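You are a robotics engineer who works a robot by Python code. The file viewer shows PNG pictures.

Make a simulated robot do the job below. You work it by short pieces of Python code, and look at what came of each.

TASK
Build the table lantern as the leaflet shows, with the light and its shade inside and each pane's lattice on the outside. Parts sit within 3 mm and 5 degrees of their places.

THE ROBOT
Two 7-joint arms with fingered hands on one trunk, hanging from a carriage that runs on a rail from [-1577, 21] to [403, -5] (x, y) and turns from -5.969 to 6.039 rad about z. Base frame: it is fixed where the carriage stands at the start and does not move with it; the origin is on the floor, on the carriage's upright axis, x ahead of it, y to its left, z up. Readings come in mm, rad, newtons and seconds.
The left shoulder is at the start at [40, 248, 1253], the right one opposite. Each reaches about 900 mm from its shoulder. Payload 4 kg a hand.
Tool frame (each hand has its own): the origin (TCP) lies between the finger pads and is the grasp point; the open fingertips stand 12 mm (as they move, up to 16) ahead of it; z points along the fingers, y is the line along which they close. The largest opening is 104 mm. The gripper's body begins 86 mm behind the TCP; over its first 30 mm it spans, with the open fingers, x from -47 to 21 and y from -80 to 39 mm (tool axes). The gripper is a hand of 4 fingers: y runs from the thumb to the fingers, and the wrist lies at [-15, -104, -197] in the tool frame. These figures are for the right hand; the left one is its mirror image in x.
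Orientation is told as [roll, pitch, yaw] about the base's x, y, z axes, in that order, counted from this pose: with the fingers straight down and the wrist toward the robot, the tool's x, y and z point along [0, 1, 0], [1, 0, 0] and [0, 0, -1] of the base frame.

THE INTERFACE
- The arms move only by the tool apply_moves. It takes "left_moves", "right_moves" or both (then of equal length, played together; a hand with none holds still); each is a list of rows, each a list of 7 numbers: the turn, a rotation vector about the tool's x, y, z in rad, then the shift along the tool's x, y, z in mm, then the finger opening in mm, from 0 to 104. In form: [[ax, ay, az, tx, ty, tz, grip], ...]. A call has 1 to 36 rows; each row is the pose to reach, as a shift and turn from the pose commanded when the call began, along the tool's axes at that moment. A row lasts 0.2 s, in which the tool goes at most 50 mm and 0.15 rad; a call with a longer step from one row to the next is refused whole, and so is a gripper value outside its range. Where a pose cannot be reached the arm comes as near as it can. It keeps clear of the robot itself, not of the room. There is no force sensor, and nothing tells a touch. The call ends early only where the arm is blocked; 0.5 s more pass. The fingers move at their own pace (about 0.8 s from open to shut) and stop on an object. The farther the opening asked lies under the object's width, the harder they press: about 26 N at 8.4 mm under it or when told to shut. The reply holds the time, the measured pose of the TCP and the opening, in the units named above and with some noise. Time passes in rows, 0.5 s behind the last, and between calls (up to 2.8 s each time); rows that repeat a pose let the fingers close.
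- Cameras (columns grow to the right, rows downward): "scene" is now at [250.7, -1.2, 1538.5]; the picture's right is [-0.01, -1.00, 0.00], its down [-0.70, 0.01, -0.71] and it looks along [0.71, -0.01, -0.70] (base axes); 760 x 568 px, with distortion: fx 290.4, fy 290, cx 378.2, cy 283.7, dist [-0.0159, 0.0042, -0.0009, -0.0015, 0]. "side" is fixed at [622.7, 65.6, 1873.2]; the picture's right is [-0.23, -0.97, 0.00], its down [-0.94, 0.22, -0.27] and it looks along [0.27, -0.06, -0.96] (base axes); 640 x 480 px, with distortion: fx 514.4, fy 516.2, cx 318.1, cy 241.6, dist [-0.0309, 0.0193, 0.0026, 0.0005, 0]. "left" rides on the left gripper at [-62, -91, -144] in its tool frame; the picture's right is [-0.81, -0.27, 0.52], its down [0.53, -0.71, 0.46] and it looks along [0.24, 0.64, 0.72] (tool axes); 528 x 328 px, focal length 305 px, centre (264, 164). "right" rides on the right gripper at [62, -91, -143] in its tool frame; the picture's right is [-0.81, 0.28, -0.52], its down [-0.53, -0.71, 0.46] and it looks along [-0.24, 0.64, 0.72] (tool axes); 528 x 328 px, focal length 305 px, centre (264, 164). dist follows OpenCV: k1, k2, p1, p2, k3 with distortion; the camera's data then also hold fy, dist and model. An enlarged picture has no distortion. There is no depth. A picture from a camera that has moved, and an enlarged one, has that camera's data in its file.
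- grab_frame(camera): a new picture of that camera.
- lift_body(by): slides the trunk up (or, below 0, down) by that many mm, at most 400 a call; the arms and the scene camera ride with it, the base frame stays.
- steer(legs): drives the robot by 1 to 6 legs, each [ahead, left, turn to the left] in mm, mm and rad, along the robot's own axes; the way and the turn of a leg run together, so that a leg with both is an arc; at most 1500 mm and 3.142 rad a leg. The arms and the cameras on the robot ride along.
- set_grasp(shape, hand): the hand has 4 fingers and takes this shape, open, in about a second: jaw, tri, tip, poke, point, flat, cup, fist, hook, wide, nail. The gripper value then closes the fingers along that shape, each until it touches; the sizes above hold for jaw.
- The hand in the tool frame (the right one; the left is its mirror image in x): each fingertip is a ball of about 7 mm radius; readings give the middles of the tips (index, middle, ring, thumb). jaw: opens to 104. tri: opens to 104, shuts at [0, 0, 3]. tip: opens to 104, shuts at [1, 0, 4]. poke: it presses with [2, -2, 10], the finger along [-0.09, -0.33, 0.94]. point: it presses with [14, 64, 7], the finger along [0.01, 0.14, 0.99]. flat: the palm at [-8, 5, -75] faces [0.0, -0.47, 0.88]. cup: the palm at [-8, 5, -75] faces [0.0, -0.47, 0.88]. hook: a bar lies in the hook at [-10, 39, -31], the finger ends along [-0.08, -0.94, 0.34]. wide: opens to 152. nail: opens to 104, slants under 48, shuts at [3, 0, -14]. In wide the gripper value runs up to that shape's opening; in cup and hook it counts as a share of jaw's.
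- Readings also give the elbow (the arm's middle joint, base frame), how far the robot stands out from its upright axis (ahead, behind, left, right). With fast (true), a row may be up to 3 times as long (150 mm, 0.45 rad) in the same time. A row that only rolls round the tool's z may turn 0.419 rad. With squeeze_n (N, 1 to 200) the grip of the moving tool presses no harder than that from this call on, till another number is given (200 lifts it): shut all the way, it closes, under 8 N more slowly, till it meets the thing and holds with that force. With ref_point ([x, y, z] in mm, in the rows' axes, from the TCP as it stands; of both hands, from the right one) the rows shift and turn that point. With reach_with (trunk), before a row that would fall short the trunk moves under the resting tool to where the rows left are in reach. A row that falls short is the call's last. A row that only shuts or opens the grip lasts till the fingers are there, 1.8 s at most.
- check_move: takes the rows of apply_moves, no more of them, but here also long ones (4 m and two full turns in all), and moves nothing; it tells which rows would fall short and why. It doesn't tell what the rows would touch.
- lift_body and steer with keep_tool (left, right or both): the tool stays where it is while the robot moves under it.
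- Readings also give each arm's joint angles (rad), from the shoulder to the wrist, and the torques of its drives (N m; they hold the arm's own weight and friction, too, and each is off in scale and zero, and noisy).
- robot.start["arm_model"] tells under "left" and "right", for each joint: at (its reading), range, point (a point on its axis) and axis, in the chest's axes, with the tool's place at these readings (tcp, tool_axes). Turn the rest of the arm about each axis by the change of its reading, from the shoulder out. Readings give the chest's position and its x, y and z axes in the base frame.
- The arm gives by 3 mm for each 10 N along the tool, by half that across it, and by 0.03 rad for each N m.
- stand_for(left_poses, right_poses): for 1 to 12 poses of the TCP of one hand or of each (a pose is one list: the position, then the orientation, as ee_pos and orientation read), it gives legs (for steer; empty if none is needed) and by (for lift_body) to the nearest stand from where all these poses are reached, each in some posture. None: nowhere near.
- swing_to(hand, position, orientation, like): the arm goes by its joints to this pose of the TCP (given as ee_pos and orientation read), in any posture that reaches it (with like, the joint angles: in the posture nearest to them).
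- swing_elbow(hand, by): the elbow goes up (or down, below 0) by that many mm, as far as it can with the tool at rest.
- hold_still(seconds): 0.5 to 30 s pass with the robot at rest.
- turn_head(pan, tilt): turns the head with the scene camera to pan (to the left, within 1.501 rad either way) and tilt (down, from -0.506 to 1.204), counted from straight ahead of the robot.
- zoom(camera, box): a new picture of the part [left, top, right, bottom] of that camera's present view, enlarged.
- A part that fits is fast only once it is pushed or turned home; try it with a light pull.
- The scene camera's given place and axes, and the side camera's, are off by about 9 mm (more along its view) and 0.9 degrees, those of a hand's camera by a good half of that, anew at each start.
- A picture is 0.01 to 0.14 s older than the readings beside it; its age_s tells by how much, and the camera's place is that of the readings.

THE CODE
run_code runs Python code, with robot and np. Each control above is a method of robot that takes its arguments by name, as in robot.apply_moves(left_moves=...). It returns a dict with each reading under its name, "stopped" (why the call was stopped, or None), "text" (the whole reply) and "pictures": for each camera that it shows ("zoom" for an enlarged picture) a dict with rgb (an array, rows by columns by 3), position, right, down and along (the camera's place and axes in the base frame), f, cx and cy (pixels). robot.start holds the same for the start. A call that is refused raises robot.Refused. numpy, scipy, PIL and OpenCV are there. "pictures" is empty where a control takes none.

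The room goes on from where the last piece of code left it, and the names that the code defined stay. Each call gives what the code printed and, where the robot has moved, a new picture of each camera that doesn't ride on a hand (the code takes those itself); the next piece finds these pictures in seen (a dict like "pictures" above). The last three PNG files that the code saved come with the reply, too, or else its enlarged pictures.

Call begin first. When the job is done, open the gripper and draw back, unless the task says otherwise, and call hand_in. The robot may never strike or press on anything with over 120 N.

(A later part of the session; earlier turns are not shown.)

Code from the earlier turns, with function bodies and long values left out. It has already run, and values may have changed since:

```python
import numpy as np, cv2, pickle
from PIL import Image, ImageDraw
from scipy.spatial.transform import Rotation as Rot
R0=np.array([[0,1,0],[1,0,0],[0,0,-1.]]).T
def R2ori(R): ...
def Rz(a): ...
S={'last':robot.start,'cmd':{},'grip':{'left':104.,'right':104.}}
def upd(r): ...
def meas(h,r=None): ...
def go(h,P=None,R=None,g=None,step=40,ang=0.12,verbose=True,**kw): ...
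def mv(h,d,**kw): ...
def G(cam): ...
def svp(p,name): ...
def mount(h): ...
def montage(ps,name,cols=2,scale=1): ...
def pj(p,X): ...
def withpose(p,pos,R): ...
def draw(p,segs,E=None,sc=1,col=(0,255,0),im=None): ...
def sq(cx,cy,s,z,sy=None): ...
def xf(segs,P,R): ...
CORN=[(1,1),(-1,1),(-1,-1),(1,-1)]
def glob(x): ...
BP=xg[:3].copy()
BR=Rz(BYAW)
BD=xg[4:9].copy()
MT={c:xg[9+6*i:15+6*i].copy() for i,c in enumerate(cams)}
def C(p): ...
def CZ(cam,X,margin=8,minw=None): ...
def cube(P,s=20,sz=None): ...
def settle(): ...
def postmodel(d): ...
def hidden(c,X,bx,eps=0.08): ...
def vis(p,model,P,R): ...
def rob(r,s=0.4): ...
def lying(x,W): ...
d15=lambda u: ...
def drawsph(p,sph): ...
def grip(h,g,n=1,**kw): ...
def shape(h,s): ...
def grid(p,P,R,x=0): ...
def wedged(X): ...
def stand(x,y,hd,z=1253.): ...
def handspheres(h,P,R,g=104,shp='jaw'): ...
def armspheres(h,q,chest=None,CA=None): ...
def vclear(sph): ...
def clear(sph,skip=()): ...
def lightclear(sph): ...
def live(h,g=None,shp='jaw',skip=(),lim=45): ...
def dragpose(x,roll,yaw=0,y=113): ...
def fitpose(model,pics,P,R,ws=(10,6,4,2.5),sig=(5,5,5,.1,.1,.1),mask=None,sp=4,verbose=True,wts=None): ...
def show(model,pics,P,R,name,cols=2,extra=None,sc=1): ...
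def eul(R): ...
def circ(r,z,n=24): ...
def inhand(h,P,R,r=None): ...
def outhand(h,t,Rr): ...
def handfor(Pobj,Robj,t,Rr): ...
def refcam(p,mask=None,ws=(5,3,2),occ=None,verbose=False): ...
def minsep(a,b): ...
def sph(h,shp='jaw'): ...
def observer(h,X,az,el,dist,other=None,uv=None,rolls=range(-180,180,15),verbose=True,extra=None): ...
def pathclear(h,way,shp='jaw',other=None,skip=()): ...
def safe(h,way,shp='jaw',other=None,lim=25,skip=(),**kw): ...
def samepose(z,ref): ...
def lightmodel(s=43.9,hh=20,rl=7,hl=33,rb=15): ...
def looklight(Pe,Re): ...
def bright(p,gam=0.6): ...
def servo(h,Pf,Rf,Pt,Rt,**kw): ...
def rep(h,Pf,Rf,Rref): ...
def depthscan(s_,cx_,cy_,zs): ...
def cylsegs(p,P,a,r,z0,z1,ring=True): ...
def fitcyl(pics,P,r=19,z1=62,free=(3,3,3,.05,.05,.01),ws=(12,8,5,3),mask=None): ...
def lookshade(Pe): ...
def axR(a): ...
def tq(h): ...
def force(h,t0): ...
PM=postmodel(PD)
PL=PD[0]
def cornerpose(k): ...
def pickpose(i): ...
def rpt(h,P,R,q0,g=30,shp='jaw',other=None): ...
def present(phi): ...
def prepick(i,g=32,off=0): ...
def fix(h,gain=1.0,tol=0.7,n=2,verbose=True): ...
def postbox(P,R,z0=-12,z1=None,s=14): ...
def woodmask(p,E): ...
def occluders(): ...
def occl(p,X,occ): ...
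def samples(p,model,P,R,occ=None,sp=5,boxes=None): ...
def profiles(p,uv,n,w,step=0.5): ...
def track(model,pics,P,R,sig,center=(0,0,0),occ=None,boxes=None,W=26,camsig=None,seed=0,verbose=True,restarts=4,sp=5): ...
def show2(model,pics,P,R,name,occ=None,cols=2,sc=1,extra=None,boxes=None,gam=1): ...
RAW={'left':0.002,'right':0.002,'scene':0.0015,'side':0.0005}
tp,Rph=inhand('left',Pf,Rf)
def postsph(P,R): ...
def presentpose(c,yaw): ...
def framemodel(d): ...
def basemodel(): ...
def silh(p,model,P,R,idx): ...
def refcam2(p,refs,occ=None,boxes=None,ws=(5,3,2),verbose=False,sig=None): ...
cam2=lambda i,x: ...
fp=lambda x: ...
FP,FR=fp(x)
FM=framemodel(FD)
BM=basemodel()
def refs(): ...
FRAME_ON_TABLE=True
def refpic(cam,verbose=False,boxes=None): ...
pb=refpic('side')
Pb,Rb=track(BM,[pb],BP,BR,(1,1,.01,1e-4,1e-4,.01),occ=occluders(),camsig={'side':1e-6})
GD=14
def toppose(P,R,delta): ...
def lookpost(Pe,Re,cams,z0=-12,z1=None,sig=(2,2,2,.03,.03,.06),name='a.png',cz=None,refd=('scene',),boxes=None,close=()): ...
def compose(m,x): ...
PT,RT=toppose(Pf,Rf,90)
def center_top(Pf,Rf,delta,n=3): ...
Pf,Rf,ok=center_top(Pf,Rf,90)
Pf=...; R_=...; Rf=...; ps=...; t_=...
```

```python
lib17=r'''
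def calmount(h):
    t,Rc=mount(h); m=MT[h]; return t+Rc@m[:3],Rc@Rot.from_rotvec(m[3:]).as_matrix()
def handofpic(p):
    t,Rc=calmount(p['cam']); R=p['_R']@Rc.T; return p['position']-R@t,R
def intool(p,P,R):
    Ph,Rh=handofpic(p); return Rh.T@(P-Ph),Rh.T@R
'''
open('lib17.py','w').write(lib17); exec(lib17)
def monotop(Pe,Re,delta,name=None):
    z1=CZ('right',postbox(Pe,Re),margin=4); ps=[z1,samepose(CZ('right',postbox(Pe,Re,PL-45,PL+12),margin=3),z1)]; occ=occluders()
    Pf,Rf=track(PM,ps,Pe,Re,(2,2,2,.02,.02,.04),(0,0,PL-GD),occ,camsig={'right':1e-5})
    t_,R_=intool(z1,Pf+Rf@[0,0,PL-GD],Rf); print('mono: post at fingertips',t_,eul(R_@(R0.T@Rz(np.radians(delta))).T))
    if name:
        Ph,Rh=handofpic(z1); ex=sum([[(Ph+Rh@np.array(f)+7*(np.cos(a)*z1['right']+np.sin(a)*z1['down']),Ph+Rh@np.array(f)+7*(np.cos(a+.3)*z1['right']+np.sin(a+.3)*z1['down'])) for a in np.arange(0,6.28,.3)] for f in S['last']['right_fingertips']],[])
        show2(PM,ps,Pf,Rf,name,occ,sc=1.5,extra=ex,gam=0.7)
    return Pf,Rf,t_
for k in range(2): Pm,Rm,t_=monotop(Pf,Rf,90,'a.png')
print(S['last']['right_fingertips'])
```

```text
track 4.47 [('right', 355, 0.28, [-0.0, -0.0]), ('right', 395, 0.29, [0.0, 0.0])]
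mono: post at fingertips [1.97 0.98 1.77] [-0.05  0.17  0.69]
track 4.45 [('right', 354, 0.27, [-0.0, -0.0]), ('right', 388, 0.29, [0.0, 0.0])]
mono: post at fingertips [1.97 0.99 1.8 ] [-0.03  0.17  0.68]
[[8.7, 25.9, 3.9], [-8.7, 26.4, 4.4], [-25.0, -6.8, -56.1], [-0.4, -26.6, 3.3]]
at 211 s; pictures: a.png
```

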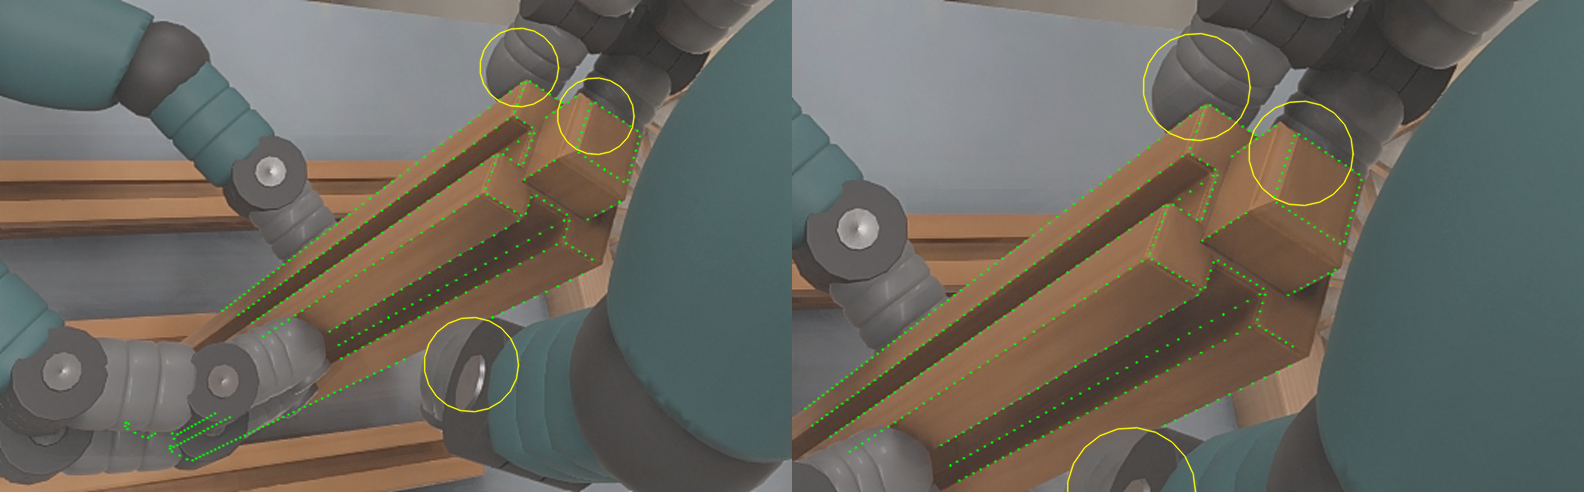

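```python
def center_top(Pe,Re,delta,n=5):
    for i in range(n):
        Pe,Re,t_=monotop(Pe,Re,delta); d=t_-[-0.3,0,2.5]
        if abs(d[0])<0.55 and abs(d[1])<1.3 and abs(d[2])<2.5: return Pe,Re,True
        if i<n-1: mv('right',S['cmd']['right'][1]@d*0.8,verbose=False); settle()
    return Pe,Re,False
Pf,Rf,ok=center_top(Pm,Rm,90); print(ok)
if ok:
    r=grip('right',0,n=2,squeeze_n=20); settle(); print(S['last']['right_opening'],S['last']['right_fingertips'])
    Pf,Rf,t_=monotop(Pf,Rf,90,'a.png'); svp(CZ('scene',postbox(Pf,Rf,PL-40,PL+12)),'b.png')
```

```text
track 4.5 [('right', 356, 0.26, [-0.0, -0.0]), ('right', 397, 0.29, [0.0, 0.0])]
mono: post at fingertips [1.95 1.01 1.84] [0.03 0.22 0.73]
track 4.47 [('right', 369, 0.27, [-0.0, -0.0]), ('right', 416, 0.26, [0.0, 0.0])]
mono: post at fingertips [0.4  0.37 2.11] [0.13 0.27 0.68]
track 4.38 [('right', 354, 0.35, [-0.0, -0.0]), ('right', 379, 0.28, [0.0, 0.0])]
mono: post at fingertips [-0.09 -0.55  3.02] [0.08 0.24 0.74]
True
14.1 [[9.6, 13.6, 4.5], [-8.7, 12.9, 3.2], [-25.1, -4.7, -65.6], [0.1, -14.8, 2.2]]
track 4.07 [('right', 325, 0.41, [-0.0, -0.0]), ('right', 343, 0.38, [0.0, 0.0])]
mono: post at fingertips [-0.23 -4.09  3.02] [-1.69  0.44  0.53]
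at 215 s; pictures: scene, side, a.png, b.png
```

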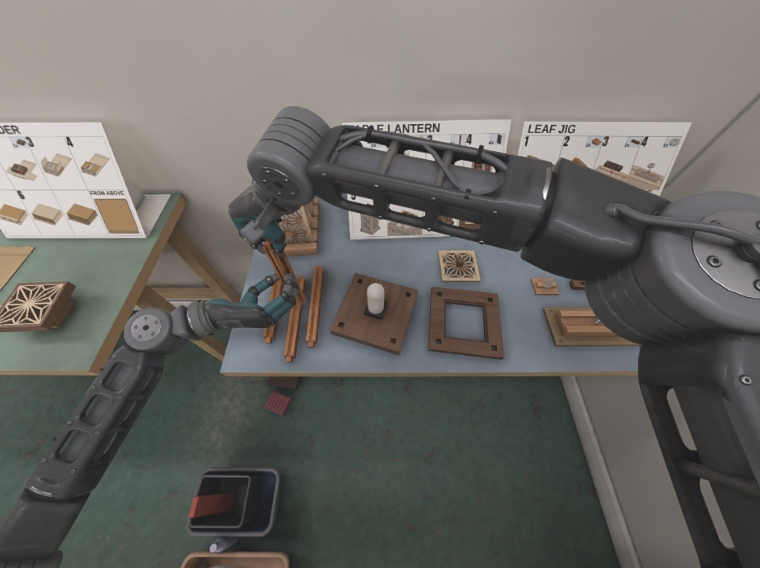

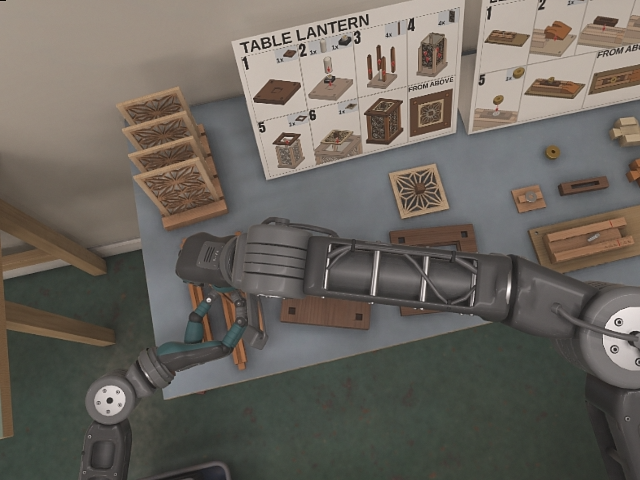

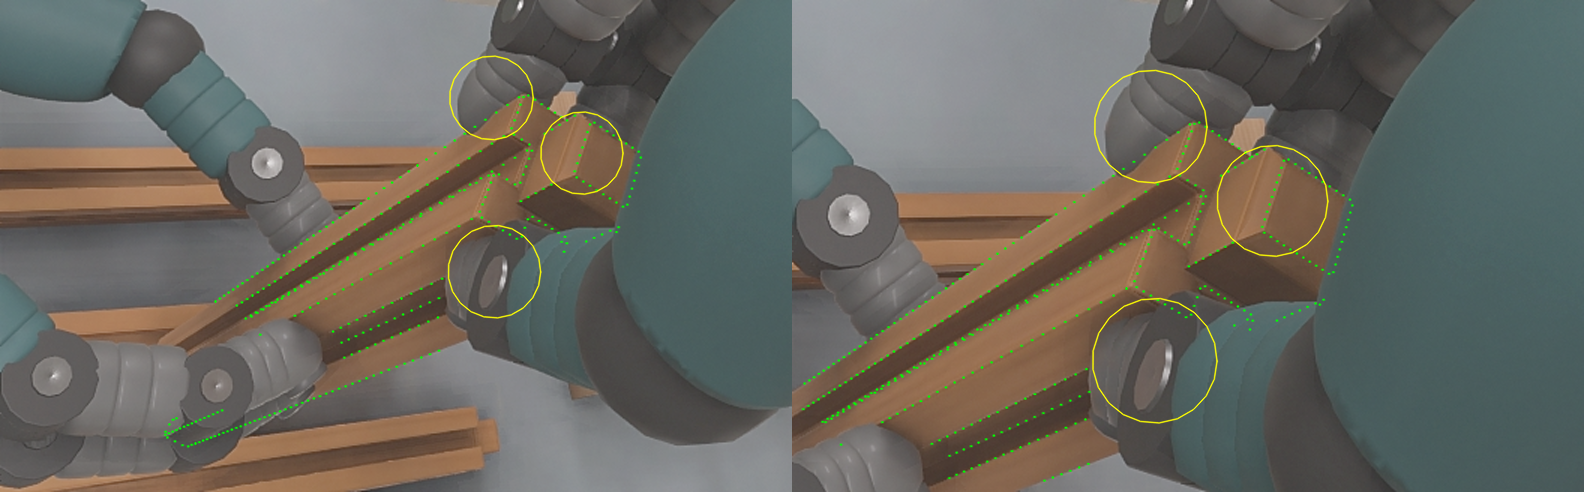

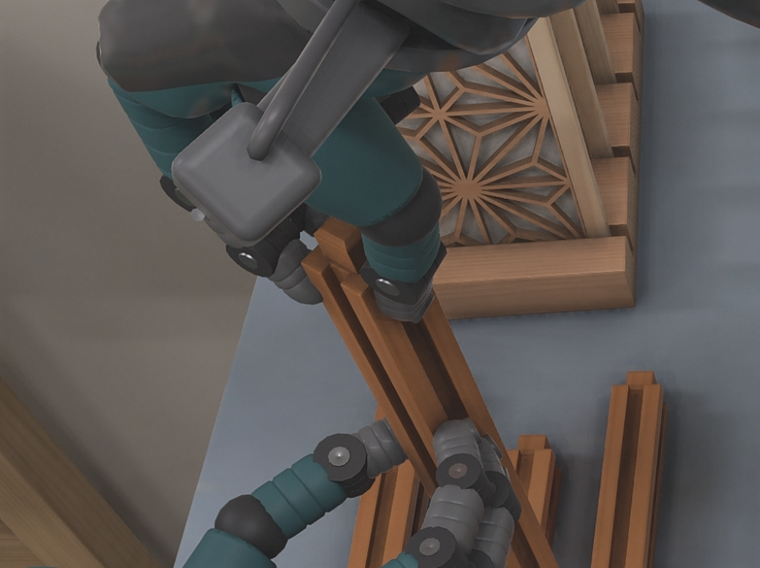

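```python
grip('left',50,n=2); settle()
Pm,Rm,t_=monotop(Pf,Rf,90); print(S['last']['right_opening'],S['last']['right_fingertips'])
Pl_,Rl_=S['cmd']['left']; go('left',Pl_+Rl_@[0,0,-70],step=15); settle()
Pf,Rf,ps=lookpost(Pm,Rm,('right','left','scene'),sig=(2,2,2,.03,.03,.04),cz=PL-GD)
Pm,Rm,t_=monotop(Pf,Rf,90); print(S['last']['right_opening'],S['last']['right_fingertips'])
```

```text
track 4.7 [('right', 434, 0.32, [-0.0, -0.0]), ('right', 397, 0.44, [0.0, 0.0])]
mono: post at fingertips [-0.   -4.66  2.46] [-0.8  -0.31  0.16]
14.3 [[9.6, 13.6, 4.5], [-8.7, 12.9, 3.2], [-25.1, -4.7, -65.6], [0.1, -14.8, 2.2]]
left pos [ 738.8  208.1 1036.7] ori [  90.8    3.7 -121.6] open 49.0 err [ 1.87 -1.36  0.17] [-0.09 -0.22  0.02] q [-0.19  0.65  0.12  2.    2.09 -1.04 -2.92] elb [ 278.  444. 1003.]
track 3.79 [('right', 299, 0.7, [-2.4, -1.1]), ('left', 358, 0.12, [-0.1, 0.4]), ('scene', 543, 0.26, [0.4, -0.5])]
post [804.48 166.67 935.6 ] [ -0.58   1.84 148.92]
track 4.29 [('right', 570, 0.34, [-0.0, -0.0]), ('right', 410, 0.42, [0.0, 0.0])]
mono: post at fingertips [ 0.03 -4.66  2.46] [-0.82 -0.13  0.04]
14.4 [[7.7, 13.4, 4.1], [-7.6, 12.5, 2.6], [-24.5, -4.0, -64.8], [0.1, -14.8, 2.2]]
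at 219 s; pictures: scene, side
```

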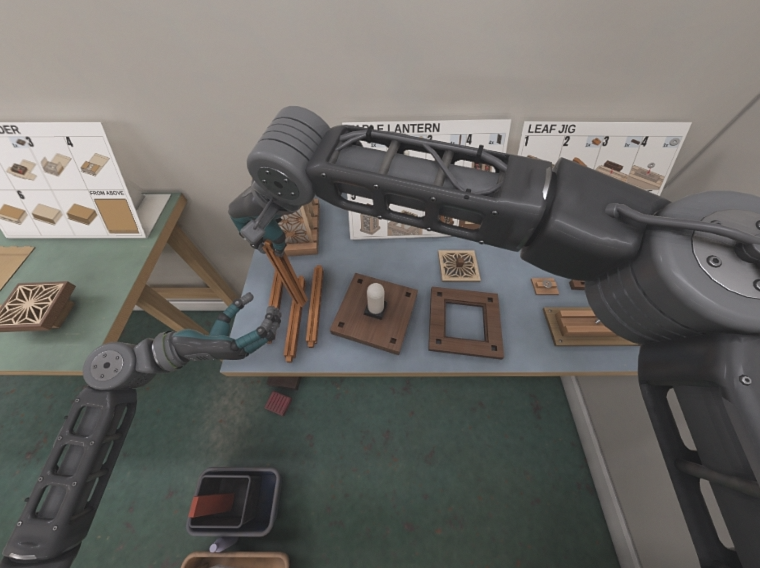

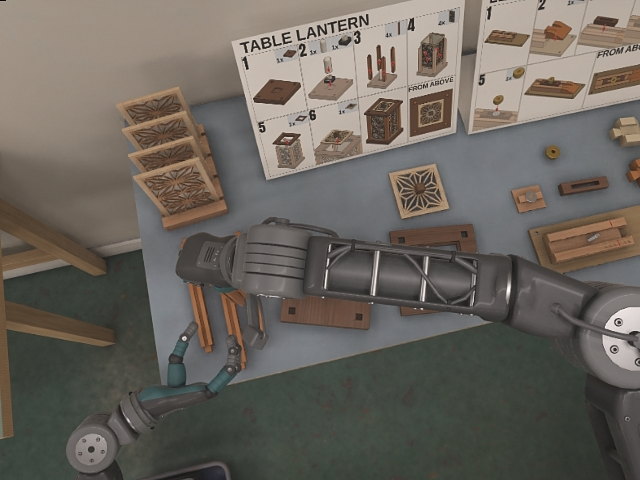

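```python
def holdpose(Pm,Rm):
    z=C(G('right')); return intool(z,Pm,Rm)
tr,Rr_=holdpose(Pm,Rm); print(tr,eul(Rr_))
Pk,Rk=cornerpose(0)
Ph,Rh=handfor(Pk+[0,0,22],Rk,tr,Rr_)
safe('right',[(Ph+[0,30,35],Rh,0),(Ph,Rh,0)],'tri',other=sph('left'),step=20); fix('right')
STAND=[]   # (boxes,P,R) of standing parts, for occlusion
def boxesnow(): return [(BM[1],BP,BR)]+STAND
def lookins(k,Pe,Re,cams=('right','left','scene'),sig=(1.5,1.5,1.5,.015,.015,.03),name='a.png'):
    Pk,Rk=cornerpose(k); ps=[];occ=occluders(); cs={}
    for c in cams:
        ref=refpic(c,boxes=STAND+[(PM[1],Pe,Re)],verbose=True)
        ps+=[samepose(CZ(c,postbox(Pe,Re),margin=4),ref),samepose(CZ(c,np.r_[postbox(Pe,Re,-12,20),cube(Pk,10,1)],margin=3),ref)]; cs[c]=0.0002
    Pf,Rf=track(PM,ps,Pe,Re,sig,(0,0,PL/2),occ,boxesnow(),camsig=cs)
    tip=Pf+Rf@[0,0,-12]; print('tip in hole frame',BR.T@(tip-Pk),'shoulder',BR.T@(Pf-Pk),'tilt(base axes)',np.degrees(BR.T@Rf[:,2])[:2],'yaw',eul(Rk.T@Rf)[2])
    if name: show2(PM,ps,Pf,Rf,name,occ,cols=2,boxes=boxesnow(),extra=xf(sq(0,0,BD[2],0),Pk,Rk),gam=0.75)
    return Pf,Rf,ps
Pf,Rf,ps=lookins(0,*outhand('right',tr,Rr_))
```

```text
[ -0.4   -1.9  195.24] [179.18  -0.13   0.04]
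path {} 0.0 every row is in reach
right pos [ 892.3   40.4 1107.5] ori [-0.2  0.5 70.7] open 14.4 err [ 0.86 -1.54  0.89] [ 0.19 -0.38 -0.02] q [ 1.64  0.22 -1.54  1.06  1.87 -1.06 -0.47] elb [ 611. -297. 1277.]
right pos [ 890.5   42.7 1107.2] ori [ 0.3  1.1 70.7] open 14.4 err [-0.94  0.76  0.59] [-0.2   0.24 -0.02] q [ 1.64  0.21 -1.54  1.04  1.87 -1.08 -0.47] elb [ 612. -292. 1278.]
refcam right 68 [ 0.48 -0.14  0.14] [ 0.41  0.8  -0.54] 0.1
refcam left 389 [-0.08  0.66  0.41] [-0.19 -1.39  1.11] 1.06
refcam scene 1154 [ 0.61  1.11 -0.18] [ 1.49 -0.79 -0.07] 0.19
track 4.25 [('right', 587, 0.32, [-0.0, -0.0]), ('right', 683, 0.43, [0.6, 0.4]), ('left', 339, 1.01, [-0.1, -0.2]), ('left', 331, 0.73, [-0.2, -0.5]), ('scene', 631, 0.2, [-0.8, -0.0]), ('scene', 507, 0.19, [-0.8, -0.0])]
tip in hole frame [-0.62  0.97  9.38] shoulder [-0.61  1.08 21.38] tilt(base axes) [0.06 0.53] yaw 0.09
at 223 s; pictures: scene, side, a.png
```

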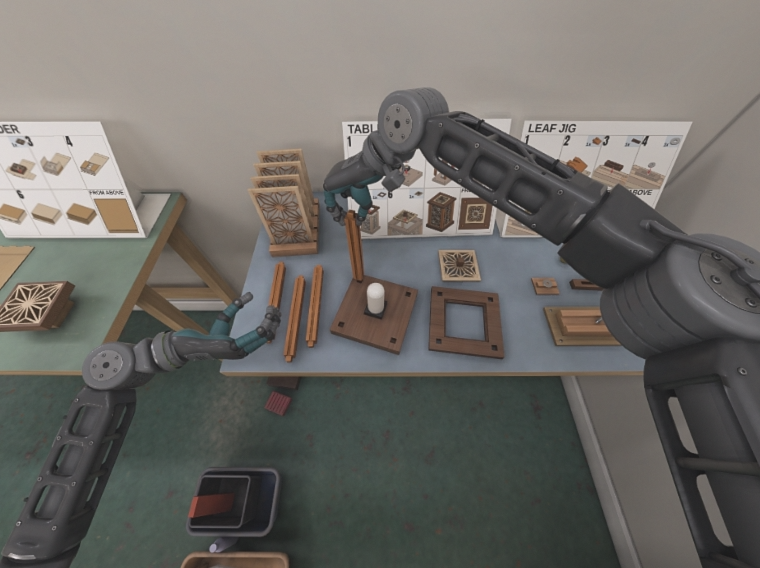

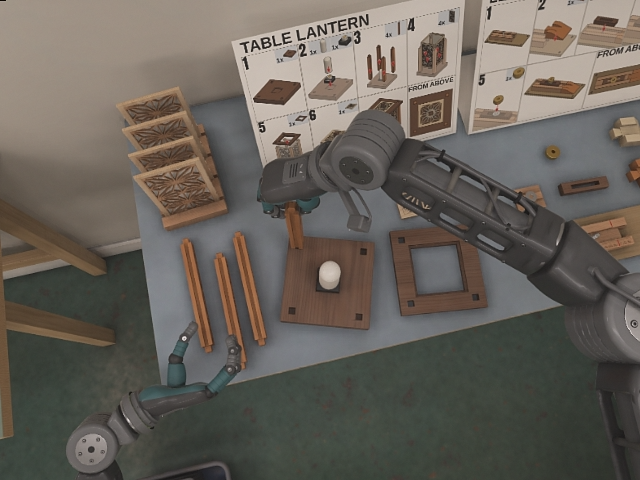

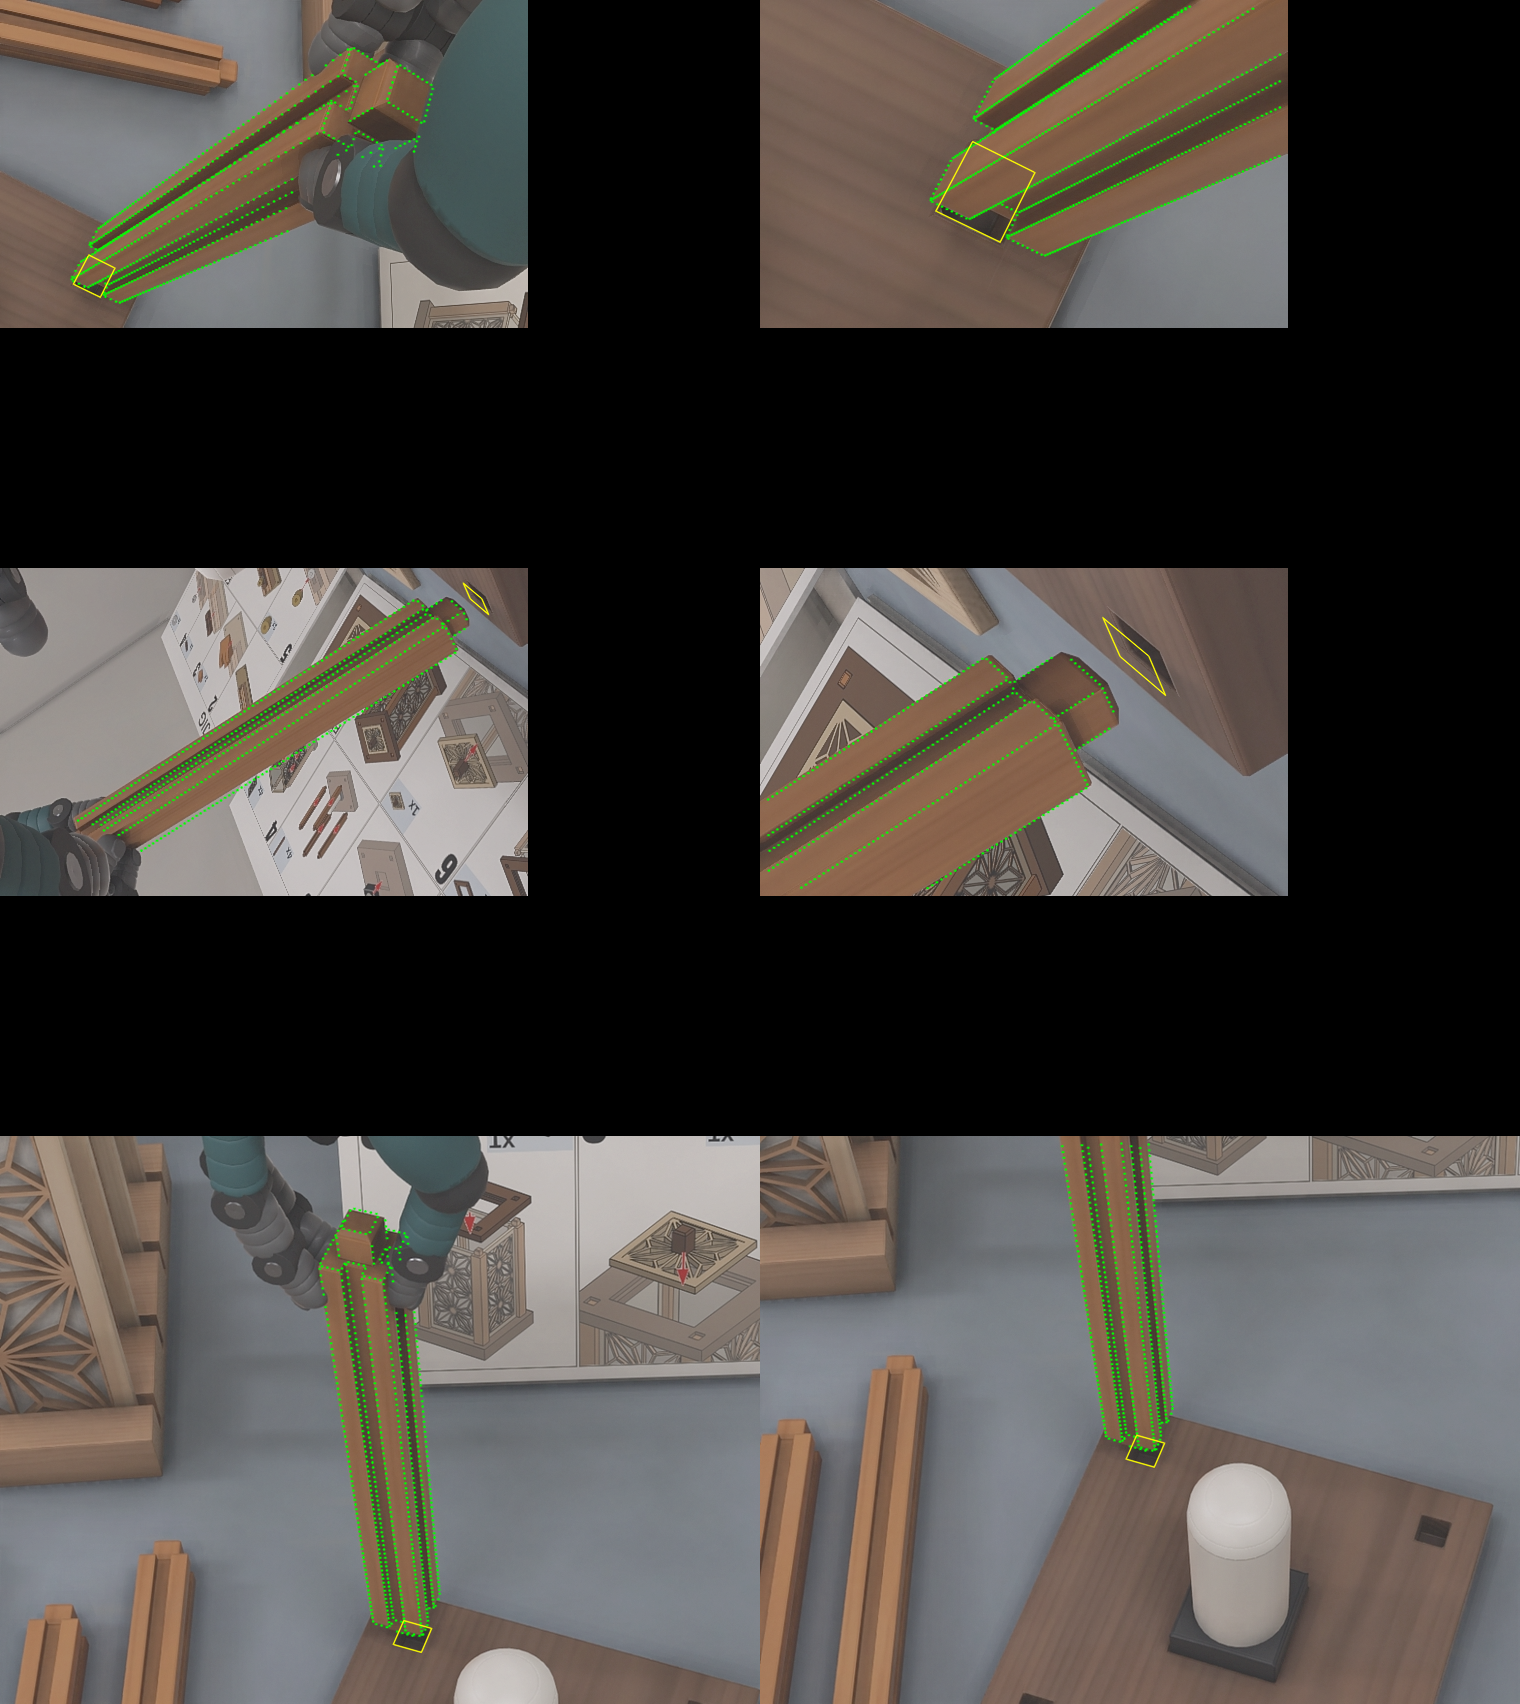

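```python
def refpic(cam,verbose=False,boxes=None):
    X=np.array([BP+BR@[a*88,b*88,-10] for a,b in CORN])
    if cam=='scene' and FRAME_ON_TABLE: X=np.r_[X,[FP+FR@[a*88,b*88,5] for a,b in CORN]]
    p=CZ(cam,X,margin=3); occ=occluders()
    if cam=='side': return p
    if cam!='scene':
        try:
            Pa,Ra=track(BM,[p],BP,BR,(1.3,1.3,1.3,.002,.002,.002),occ=occ,boxes=boxes,camsig={cam:1e-6},verbose=False,restarts=2,W=16)
            D=BR@Ra.T; p=withpose(p,BP+D@(p['position']-Pa),D@p['_R'])
            if verbose: print('  pre',cam,Pa-BP)
        except Exception as e: print('  no ref for',cam)
        return refcam2(p,refs(),occ,boxes,ws=(2.5,2),verbose=verbose)
    return refcam2(p,refs(),occ,boxes,verbose=verbose,sig=np.r_[[1.5]*3,[0.003]*3])
def small(ims,name,h=300):
    ims=[i['rgb'] if isinstance(i,dict) else i for i in ims]
    Image.fromarray(np.concatenate([cv2.resize(i,(int(i.shape[1]*h/i.shape[0]),h),interpolation=cv2.INTER_AREA) for i in ims],1)).save(name)
def ovl(model,p,P,R,occ=None,boxes=None,extra=None,gam=0.75):
    im=(255*(p['rgb']/255.)**gam).astype(np.uint8); X,n,K=samples(p,model,P,R,occ,6,boxes)
    for u in (pj(p,X@R.T+P) if len(X) else []): cv2.circle(im,tuple(int(round(v*16)) for v in u),10,(0,255,0),-1,cv2.LINE_AA,4)
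    return im if extra is None else draw(p,extra,col=(255,255,0),im=im)
def lookins(k,Pe,Re,cams=('right','left','scene'),sig=(1.5,1.5,1.5,.015,.015,.03),name='a.png',verbose=False):
    Pk,Rk=cornerpose(k); ps=[];occ=occluders(); cs={}
    for c in cams:
        ref=refpic(c,boxes=STAND+[(PM[1],Pe,Re)],verbose=verbose)
        ps+=[samepose(CZ(c,postbox(Pe,Re),margin=4),ref),samepose(CZ(c,np.r_[postbox(Pe,Re,-12,20),cube(Pk,10,1)],margin=3),ref)]; cs[c]=0.0002
    Pf,Rf=track(PM,ps,Pe,Re,sig,(0,0,PL/2),occ,boxesnow(),camsig=cs)
    tip=Pf+Rf@[0,0,-12]; print('tip in hole frame',BR.T@(tip-Pk),'shoulder',BR.T@(Pf-Pk),'tilt',np.degrees(BR.T@Rf[:,2])[:2],'yaw',eul(Rk.T@Rf)[2])
    if name: small([ovl(PM,p,Pf,Rf,occ,boxesnow(),xf(sq(0,0,BD[2],0),Pk,Rk)) for p in ps[1::2]],name,328)
    return Pf,Rf,ps
mv('right',Pk+[0,0,2]-(Pf+Rf@[0,0,-12]),step=3); settle()
Pf,Rf,ps=lookins(0,Pk+[0,0,14],Rf,verbose=True)
```

```text
right pos [ 890.4   42.5 1100.3] ori [ 0.3  1.1 70.7] open 14.4 err [-1.31  1.68  1.07] [-0.2   0.24 -0.02] q [ 1.64  0.22 -1.56  1.05  1.89 -1.06 -0.47] elb [ 611. -295. 1279.]
  pre right [-2.12 -2.   -1.24]
refcam right 68 [ 0.15 -0.06 -0.25] [ 0.13 -0.07 -0.4 ] 0.08
  pre left [-3.89  4.52 -2.  ]
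refcam left 466 [-0.09 -0.17  1.68] [0.64 2.85 2.11] 0.76
refcam scene 1160 [ 0.5   1.01 -0.13] [ 1.44 -0.78 -0.13] 0.19
track 4.5 [('right', 549, 0.42, [-0.0, -0.0]), ('right', 742, 0.47, [0.3, 0.5]), ('left', 440, 0.86, [-0.2, -0.2]), ('left', 363, 0.69, [-0.0, 0.2]), ('scene', 612, 0.24, [-0.9, 0.1]), ('scene', 503, 0.22, [-0.6, 0.1])]
tip in hole frame [0.31 0.45 2.63] shoulder [ 0.26  0.52 14.63] tilt [-0.24  0.34] yaw 0.24
at 224 s; pictures: scene, side, a.png
```

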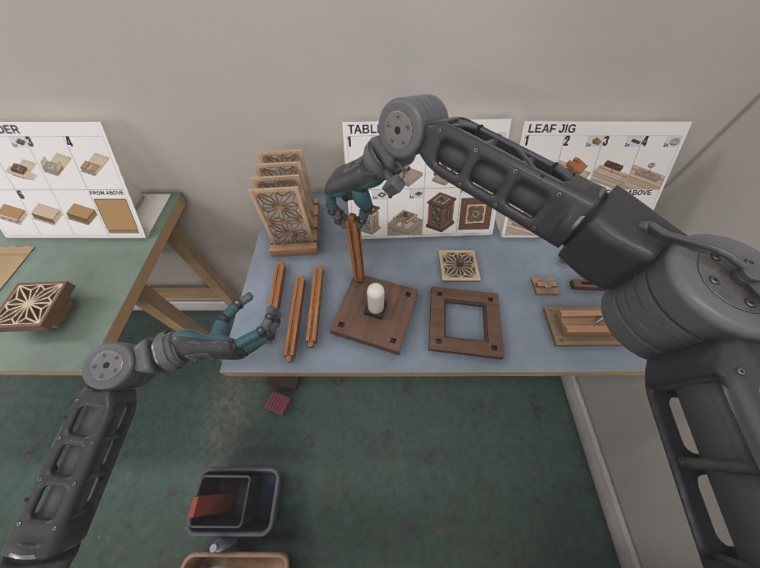

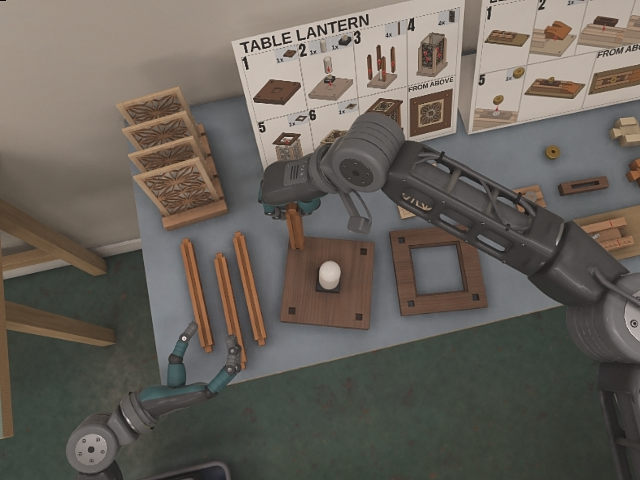

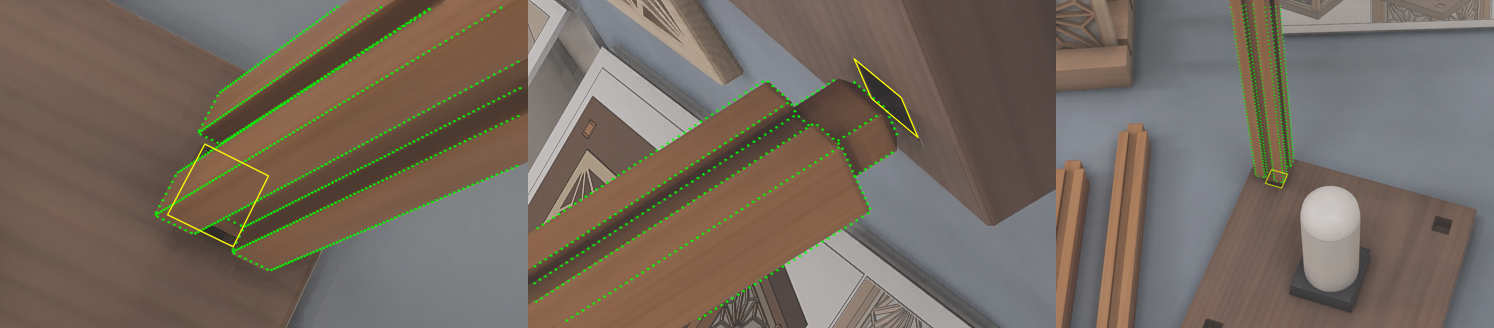

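```python
def lower(h,total,step=2.5,fmax=9,t0=None,lat=(0,0,0)):
    t0=tq(h) if t0 is None else t0; z0=meas(h)[0][2]; done=0; log=[]; e0=meas(h)[0]-S['cmd'][h][0]
    while done<total-1e-6:
        d=min(step,total-done); mv(h,np.array([0,0,-d])+(np.array(lat) if done==0 else 0),step=1.5,verbose=False); done+=d
        F=force(h,t0); log.append((round(done,1),round(z0-meas(h)[0][2],1),np.round(F,1).tolist()))
        if F[2]>fmax: break
    for l in log: print('   ',l)
    return done,t0
done,t0=lower('right',17,lat=BR@[-0.2,-0.3,0])
Pf,Rf,ps=lookins(0,Pk+[0,0,max(0,14.6-done+2)],Rf,sig=(1,1,3,.012,.012,.03))
```

```text
(2.5, np.float64(2.4), [-0.4, 0.1, 0.3])
    (5.0, np.float64(3.7), [0.0, 0.4, 4.7])
    (7.5, np.float64(4.0), [0.5, -0.3, 8.1])
    (10.0, np.float64(3.5), [-0.4, 0.1, 11.1])
track 4.04 [('right', 596, 0.2, [-0.0, -0.0]), ('right', 676, 0.21, [0.2, 0.6]), ('left', 363, 0.87, [-0.1, -0.1]), ('left', 275, 0.9, [-0.0, -0.0]), ('scene', 631, 0.22, [-0.8, 0.2]), ('scene', 510, 0.21, [-0.7, -0.0])]
tip in hole frame [-6.37  0.71 -0.96] shoulder [-5.93  0.77 11.04] tilt [2.1  0.29] yaw 1.83
at 227 s; pictures: scene, side, a.png
```

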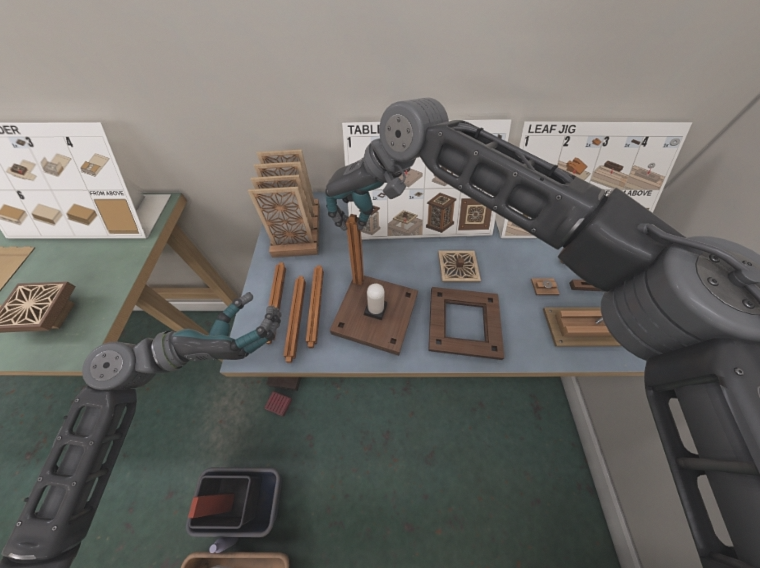

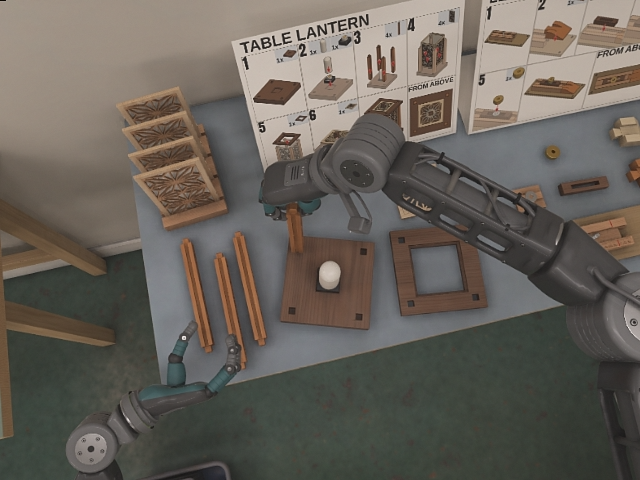

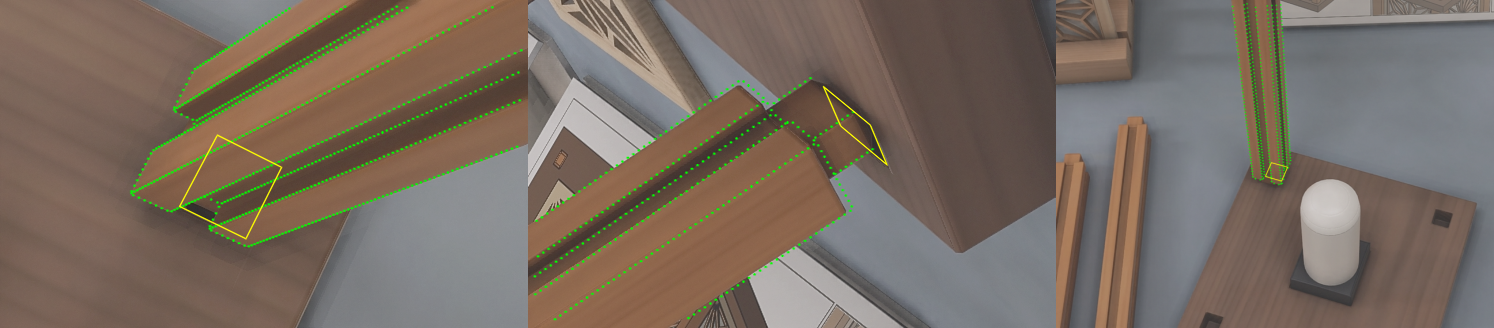

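```python
def mono(Pe,Re,sig=(1.5,1.5,1.5,.03,.03,.04)):
    z1=CZ('right',postbox(Pe,Re),margin=4); ps=[z1,samepose(CZ('right',postbox(Pe,Re,PL-45,PL+12),margin=3),z1),samepose(CZ('right',postbox(Pe,Re,-12,30),margin=3),z1)]
    Pf,Rf=track(PM,ps,Pe,Re,sig,(0,0,PL-GD),occluders(),boxesnow(),camsig={'right':1e-5},verbose=False,restarts=2)
    t_,R_=intool(z1,Pf,Rf); print('  in hand: grip pt',t_+R_@[0,0,PL-GD],'tip',t_+R_@[0,0,-12],'rot',eul(R_@Rr_.T),'| hand ori',np.round(np.degrees(R2ori(handofpic(z1)[1])),2),S['last']['right_opening'],[f for f in S['last']['right_fingertips']][:2],S['last']['right_fingertips'][3])
    return t_,R_
t1,R1=mono(Pf,Rf)
for d in ([0,0,6],[0,0,6],[0,0,3],[0,0,-2],[0,0,-2],[0,0,0]):
    mv('right',d,step=1.5,verbose=False); t1,R1=mono(*outhand('right',t1,R1))
```

```text
in hand: grip pt [ 0.15 -4.67  2.46] tip [  7.13  -2.49 207.13] rot [ 0.15  2.06 -1.79] | hand ori [ 0.09  0.94 70.72] 13.7 [[10.5, 11.9, 3.1], [-8.3, 13.4, 2.8]] [0.1, -14.8, 2.2]
  in hand: grip pt [ 0.26 -4.73  2.64] tip [  6.66  -1.04 207.32] rot [-0.26  1.89 -1.55] | hand ori [ 0.06  0.95 70.72] 13.7 [[10.5, 11.9, 3.1], [-8.3, 13.4, 2.8]] [0.1, -14.8, 2.2]
  in hand: grip pt [ 1.06 -4.94  3.11] tip [  3.16   1.81 207.79] rot [-1.02  0.84  3.74] | hand ori [ 0.24  1.17 70.67] 13.0 [[9.1, 12.1, 4.0], [-8.8, 12.3, 2.4]] [1.9, -14.1, 3.4]
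  in hand: grip pt [ 0.65 -4.99  2.83] tip [  2.24   1.28 207.53] rot [-0.91  0.65  2.63] | hand ori [ 0.13  1.26 70.69] 13.5 [[9.1, 12.1, 4.0], [-8.8, 12.3, 2.4]] [1.3, -14.9, 2.9]
  in hand: grip pt [-0.21 -4.53  3.24] tip [  2.06   0.51 207.98] rot [-0.58  0.78  0.49] | hand ori [ 0.26  1.07 70.78] 13.6 [[9.1, 12.1, 4.0], [-8.9, 13.5, 3.5]] [0.2, -14.6, 1.6]
  in hand: grip pt [-0.23 -4.53  3.22] tip [  2.77   0.34 207.95] rot [-0.54  0.97  0.31] | hand ori [ 0.22  1.11 70.75] 13.6 [[9.1, 12.1, 4.0], [-8.9, 13.5, 3.5]] [0.2, -14.6, 1.6]
  in hand: grip pt [-0.25 -4.5   3.25] tip [  2.5    0.42 207.98] rot [-0.55  0.91  0.31] | hand ori [ 0.22  1.11 70.76] 13.6 [[9.1, 12.1, 4.0], [-8.9, 13.5, 3.5]] [0.2, -14.6, 1.6]
at 232 s; pictures: scene, side, 775_zoom.png, 777_zoom.png, 779_zoom.png
```

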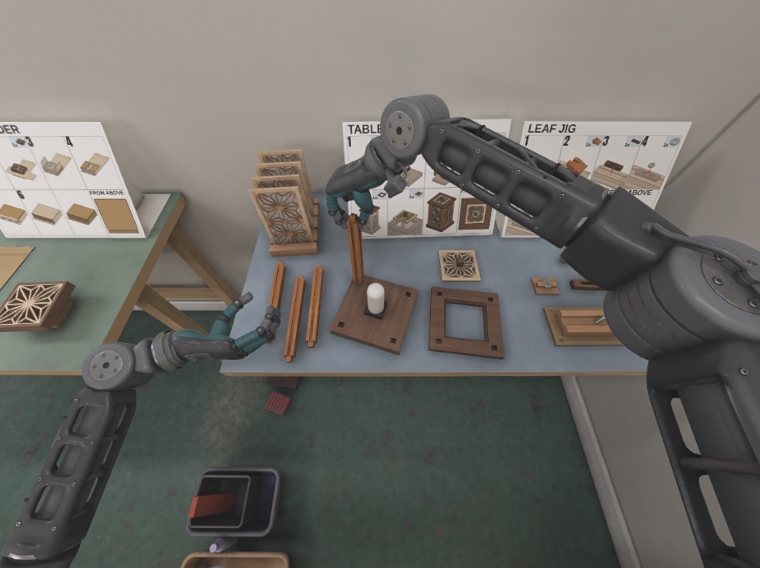

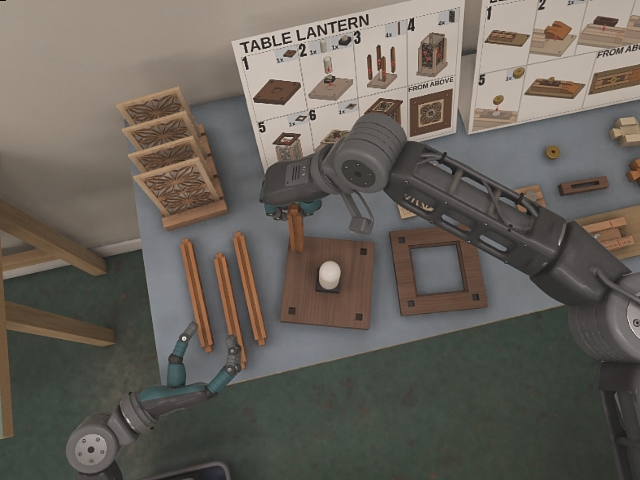

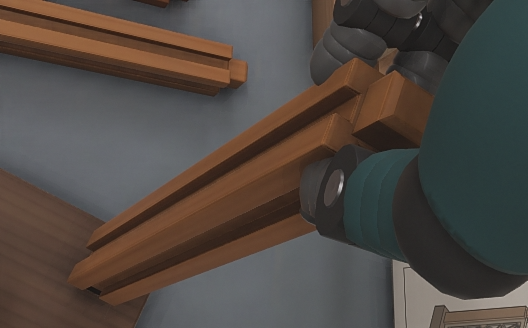

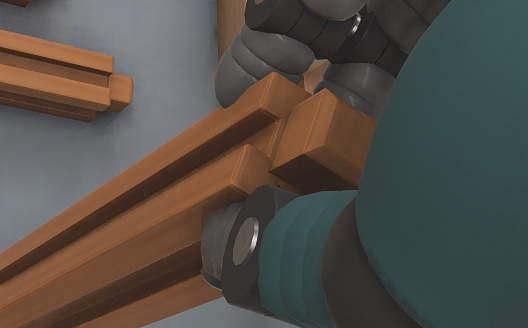

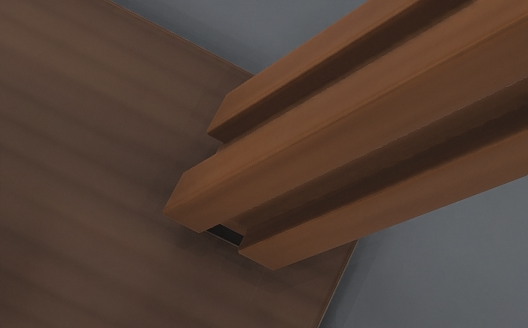

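```python
def nopic(): Image.fromarray(np.zeros((8,8,3),np.uint8)).save('n.png')
def mono(Pe,Re,sig=(1.5,1.5,1.5,.03,.03,.04)):
    z1=CZ('right',postbox(Pe,Re),margin=4); ps=[z1,samepose(CZ('right',postbox(Pe,Re,-12,30),margin=3),z1)]
    Pf,Rf=track(PM,ps,Pe,Re,sig,(0,0,PL-GD),occluders(),boxesnow(),camsig={'right':1e-5},verbose=False,restarts=2)
    t_,R_=intool(z1,Pf,Rf); print('  t',S['last']['time_s'],'grip',np.round(t_+R_@[0,0,PL-GD],1),'tip',np.round((t_+R_@[0,0,-12])[:2],1),'yaw',eul(R_@Rr_.T)[2],S['last']['right_opening'])
    return t_,R_
mv('right',[0,0,5],verbose=False)
for i in range(8):
    upd(robot.hold_still(seconds=1.0)); t1,R1=mono(*outhand('right',t1,R1))
print('full squeeze'); grip('right',0,squeeze_n=200)
for i in range(8):
    upd(robot.hold_still(seconds=1.0)); t1,R1=mono(*outhand('right',t1,R1))
nopic()
```

```text
t 233.2 grip [-0.3 -4.4  3.4] tip [2.5 0.4] yaw 0.24 13.6
  t 234.2 grip [-0.3 -4.4  3.4] tip [2.4 0.4] yaw 0.23 13.6
  t 235.2 grip [-0.3 -4.4  3.3] tip [2.5 0.4] yaw 0.23 13.6
  t 236.2 grip [-0.3 -4.4  3.4] tip [2.5 0.4] yaw 0.24 13.6
  t 237.2 grip [-0.4 -4.4  3.3] tip [ 6.4 -1. ] yaw -1.36 13.4
  t 238.2 grip [-0.5 -4.3  3.4] tip [ 6.4 -0.9] yaw -1.36 13.4
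  t 239.2 grip [-0.5 -4.3  3.5] tip [ 6.4 -0.9] yaw -1.36 13.4
  t 240.2 grip [-0.5 -4.3  3.4] tip [ 6.4 -0.9] yaw -1.36 13.4
full squeeze
  t 241.9 grip [0.1 2.2 8.8] tip [ -1.  -10.2] yaw 1.65 6.5
  t 242.9 grip [1.9 0.5 7.9] tip [ -0.3 -13.3] yaw 4.63 4.2
  t 243.9 grip [ 2.2 -2.2  5.3] tip [ -1.8 -11.4] yaw 3.45 4.2
  t 244.9 grip [ 1.9 -8.4  5.2] tip [ -0.8 -17.7] yaw 2.0 4.4
  t 245.9 grip [ 2.1 -8.7  5.7] tip [ -0.9 -17.5] yaw 1.96 4.4
  t 246.9 grip [ 3.2 -9.   5.3] tip [  2.1 -17.4] yaw 3.21 4.1
  t 247.9 grip [ 3.5 -9.3  4.5] tip [  1.9 -17.1] yaw 3.27 4.1
  t 248.9 grip [ 3.4 -9.1  4. ] tip [  1.9 -17.1] yaw 3.2 4.1
at 249 s; pictures: scene, side, n.png
```

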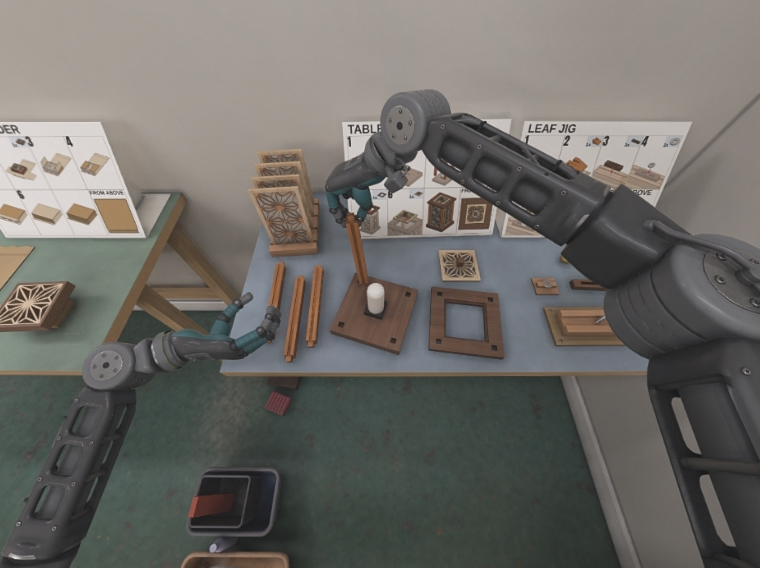

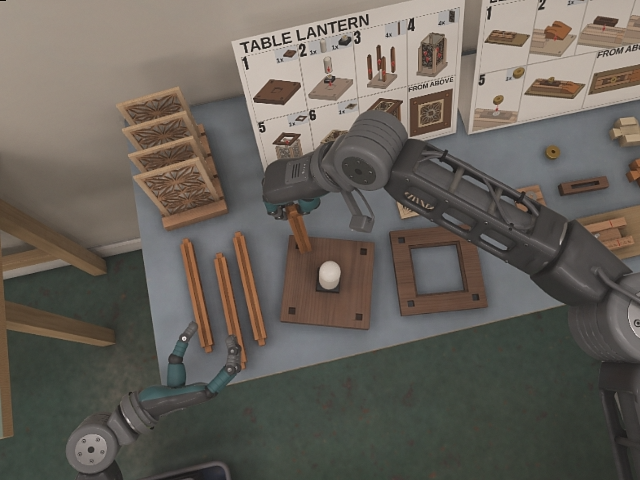

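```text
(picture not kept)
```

```python
print(S['last']['right_fingertips'])
Pe,Re=outhand('right',t1,R1)
a=CZ('right',postbox(Pe,Re,PL-45,PL+12),margin=12); b=CZ('scene',postbox(Pe,Re,PL-45,PL+12),margin=3); c=CZ('left',postbox(Pe,Re,PL-45,PL+12),margin=3)
small([bright(a,.7),bright(b,.7)['rgb'][130:440,200:560],bright(c,.7)],'a.png',400)
```

```text
[[10.4, 11.6, 5.0], [-9.0, 4.8, 2.7], [-25.1, -3.9, -65.5], [1.3, -11.3, 1.9]]
at 249 s; pictures: a.png
```

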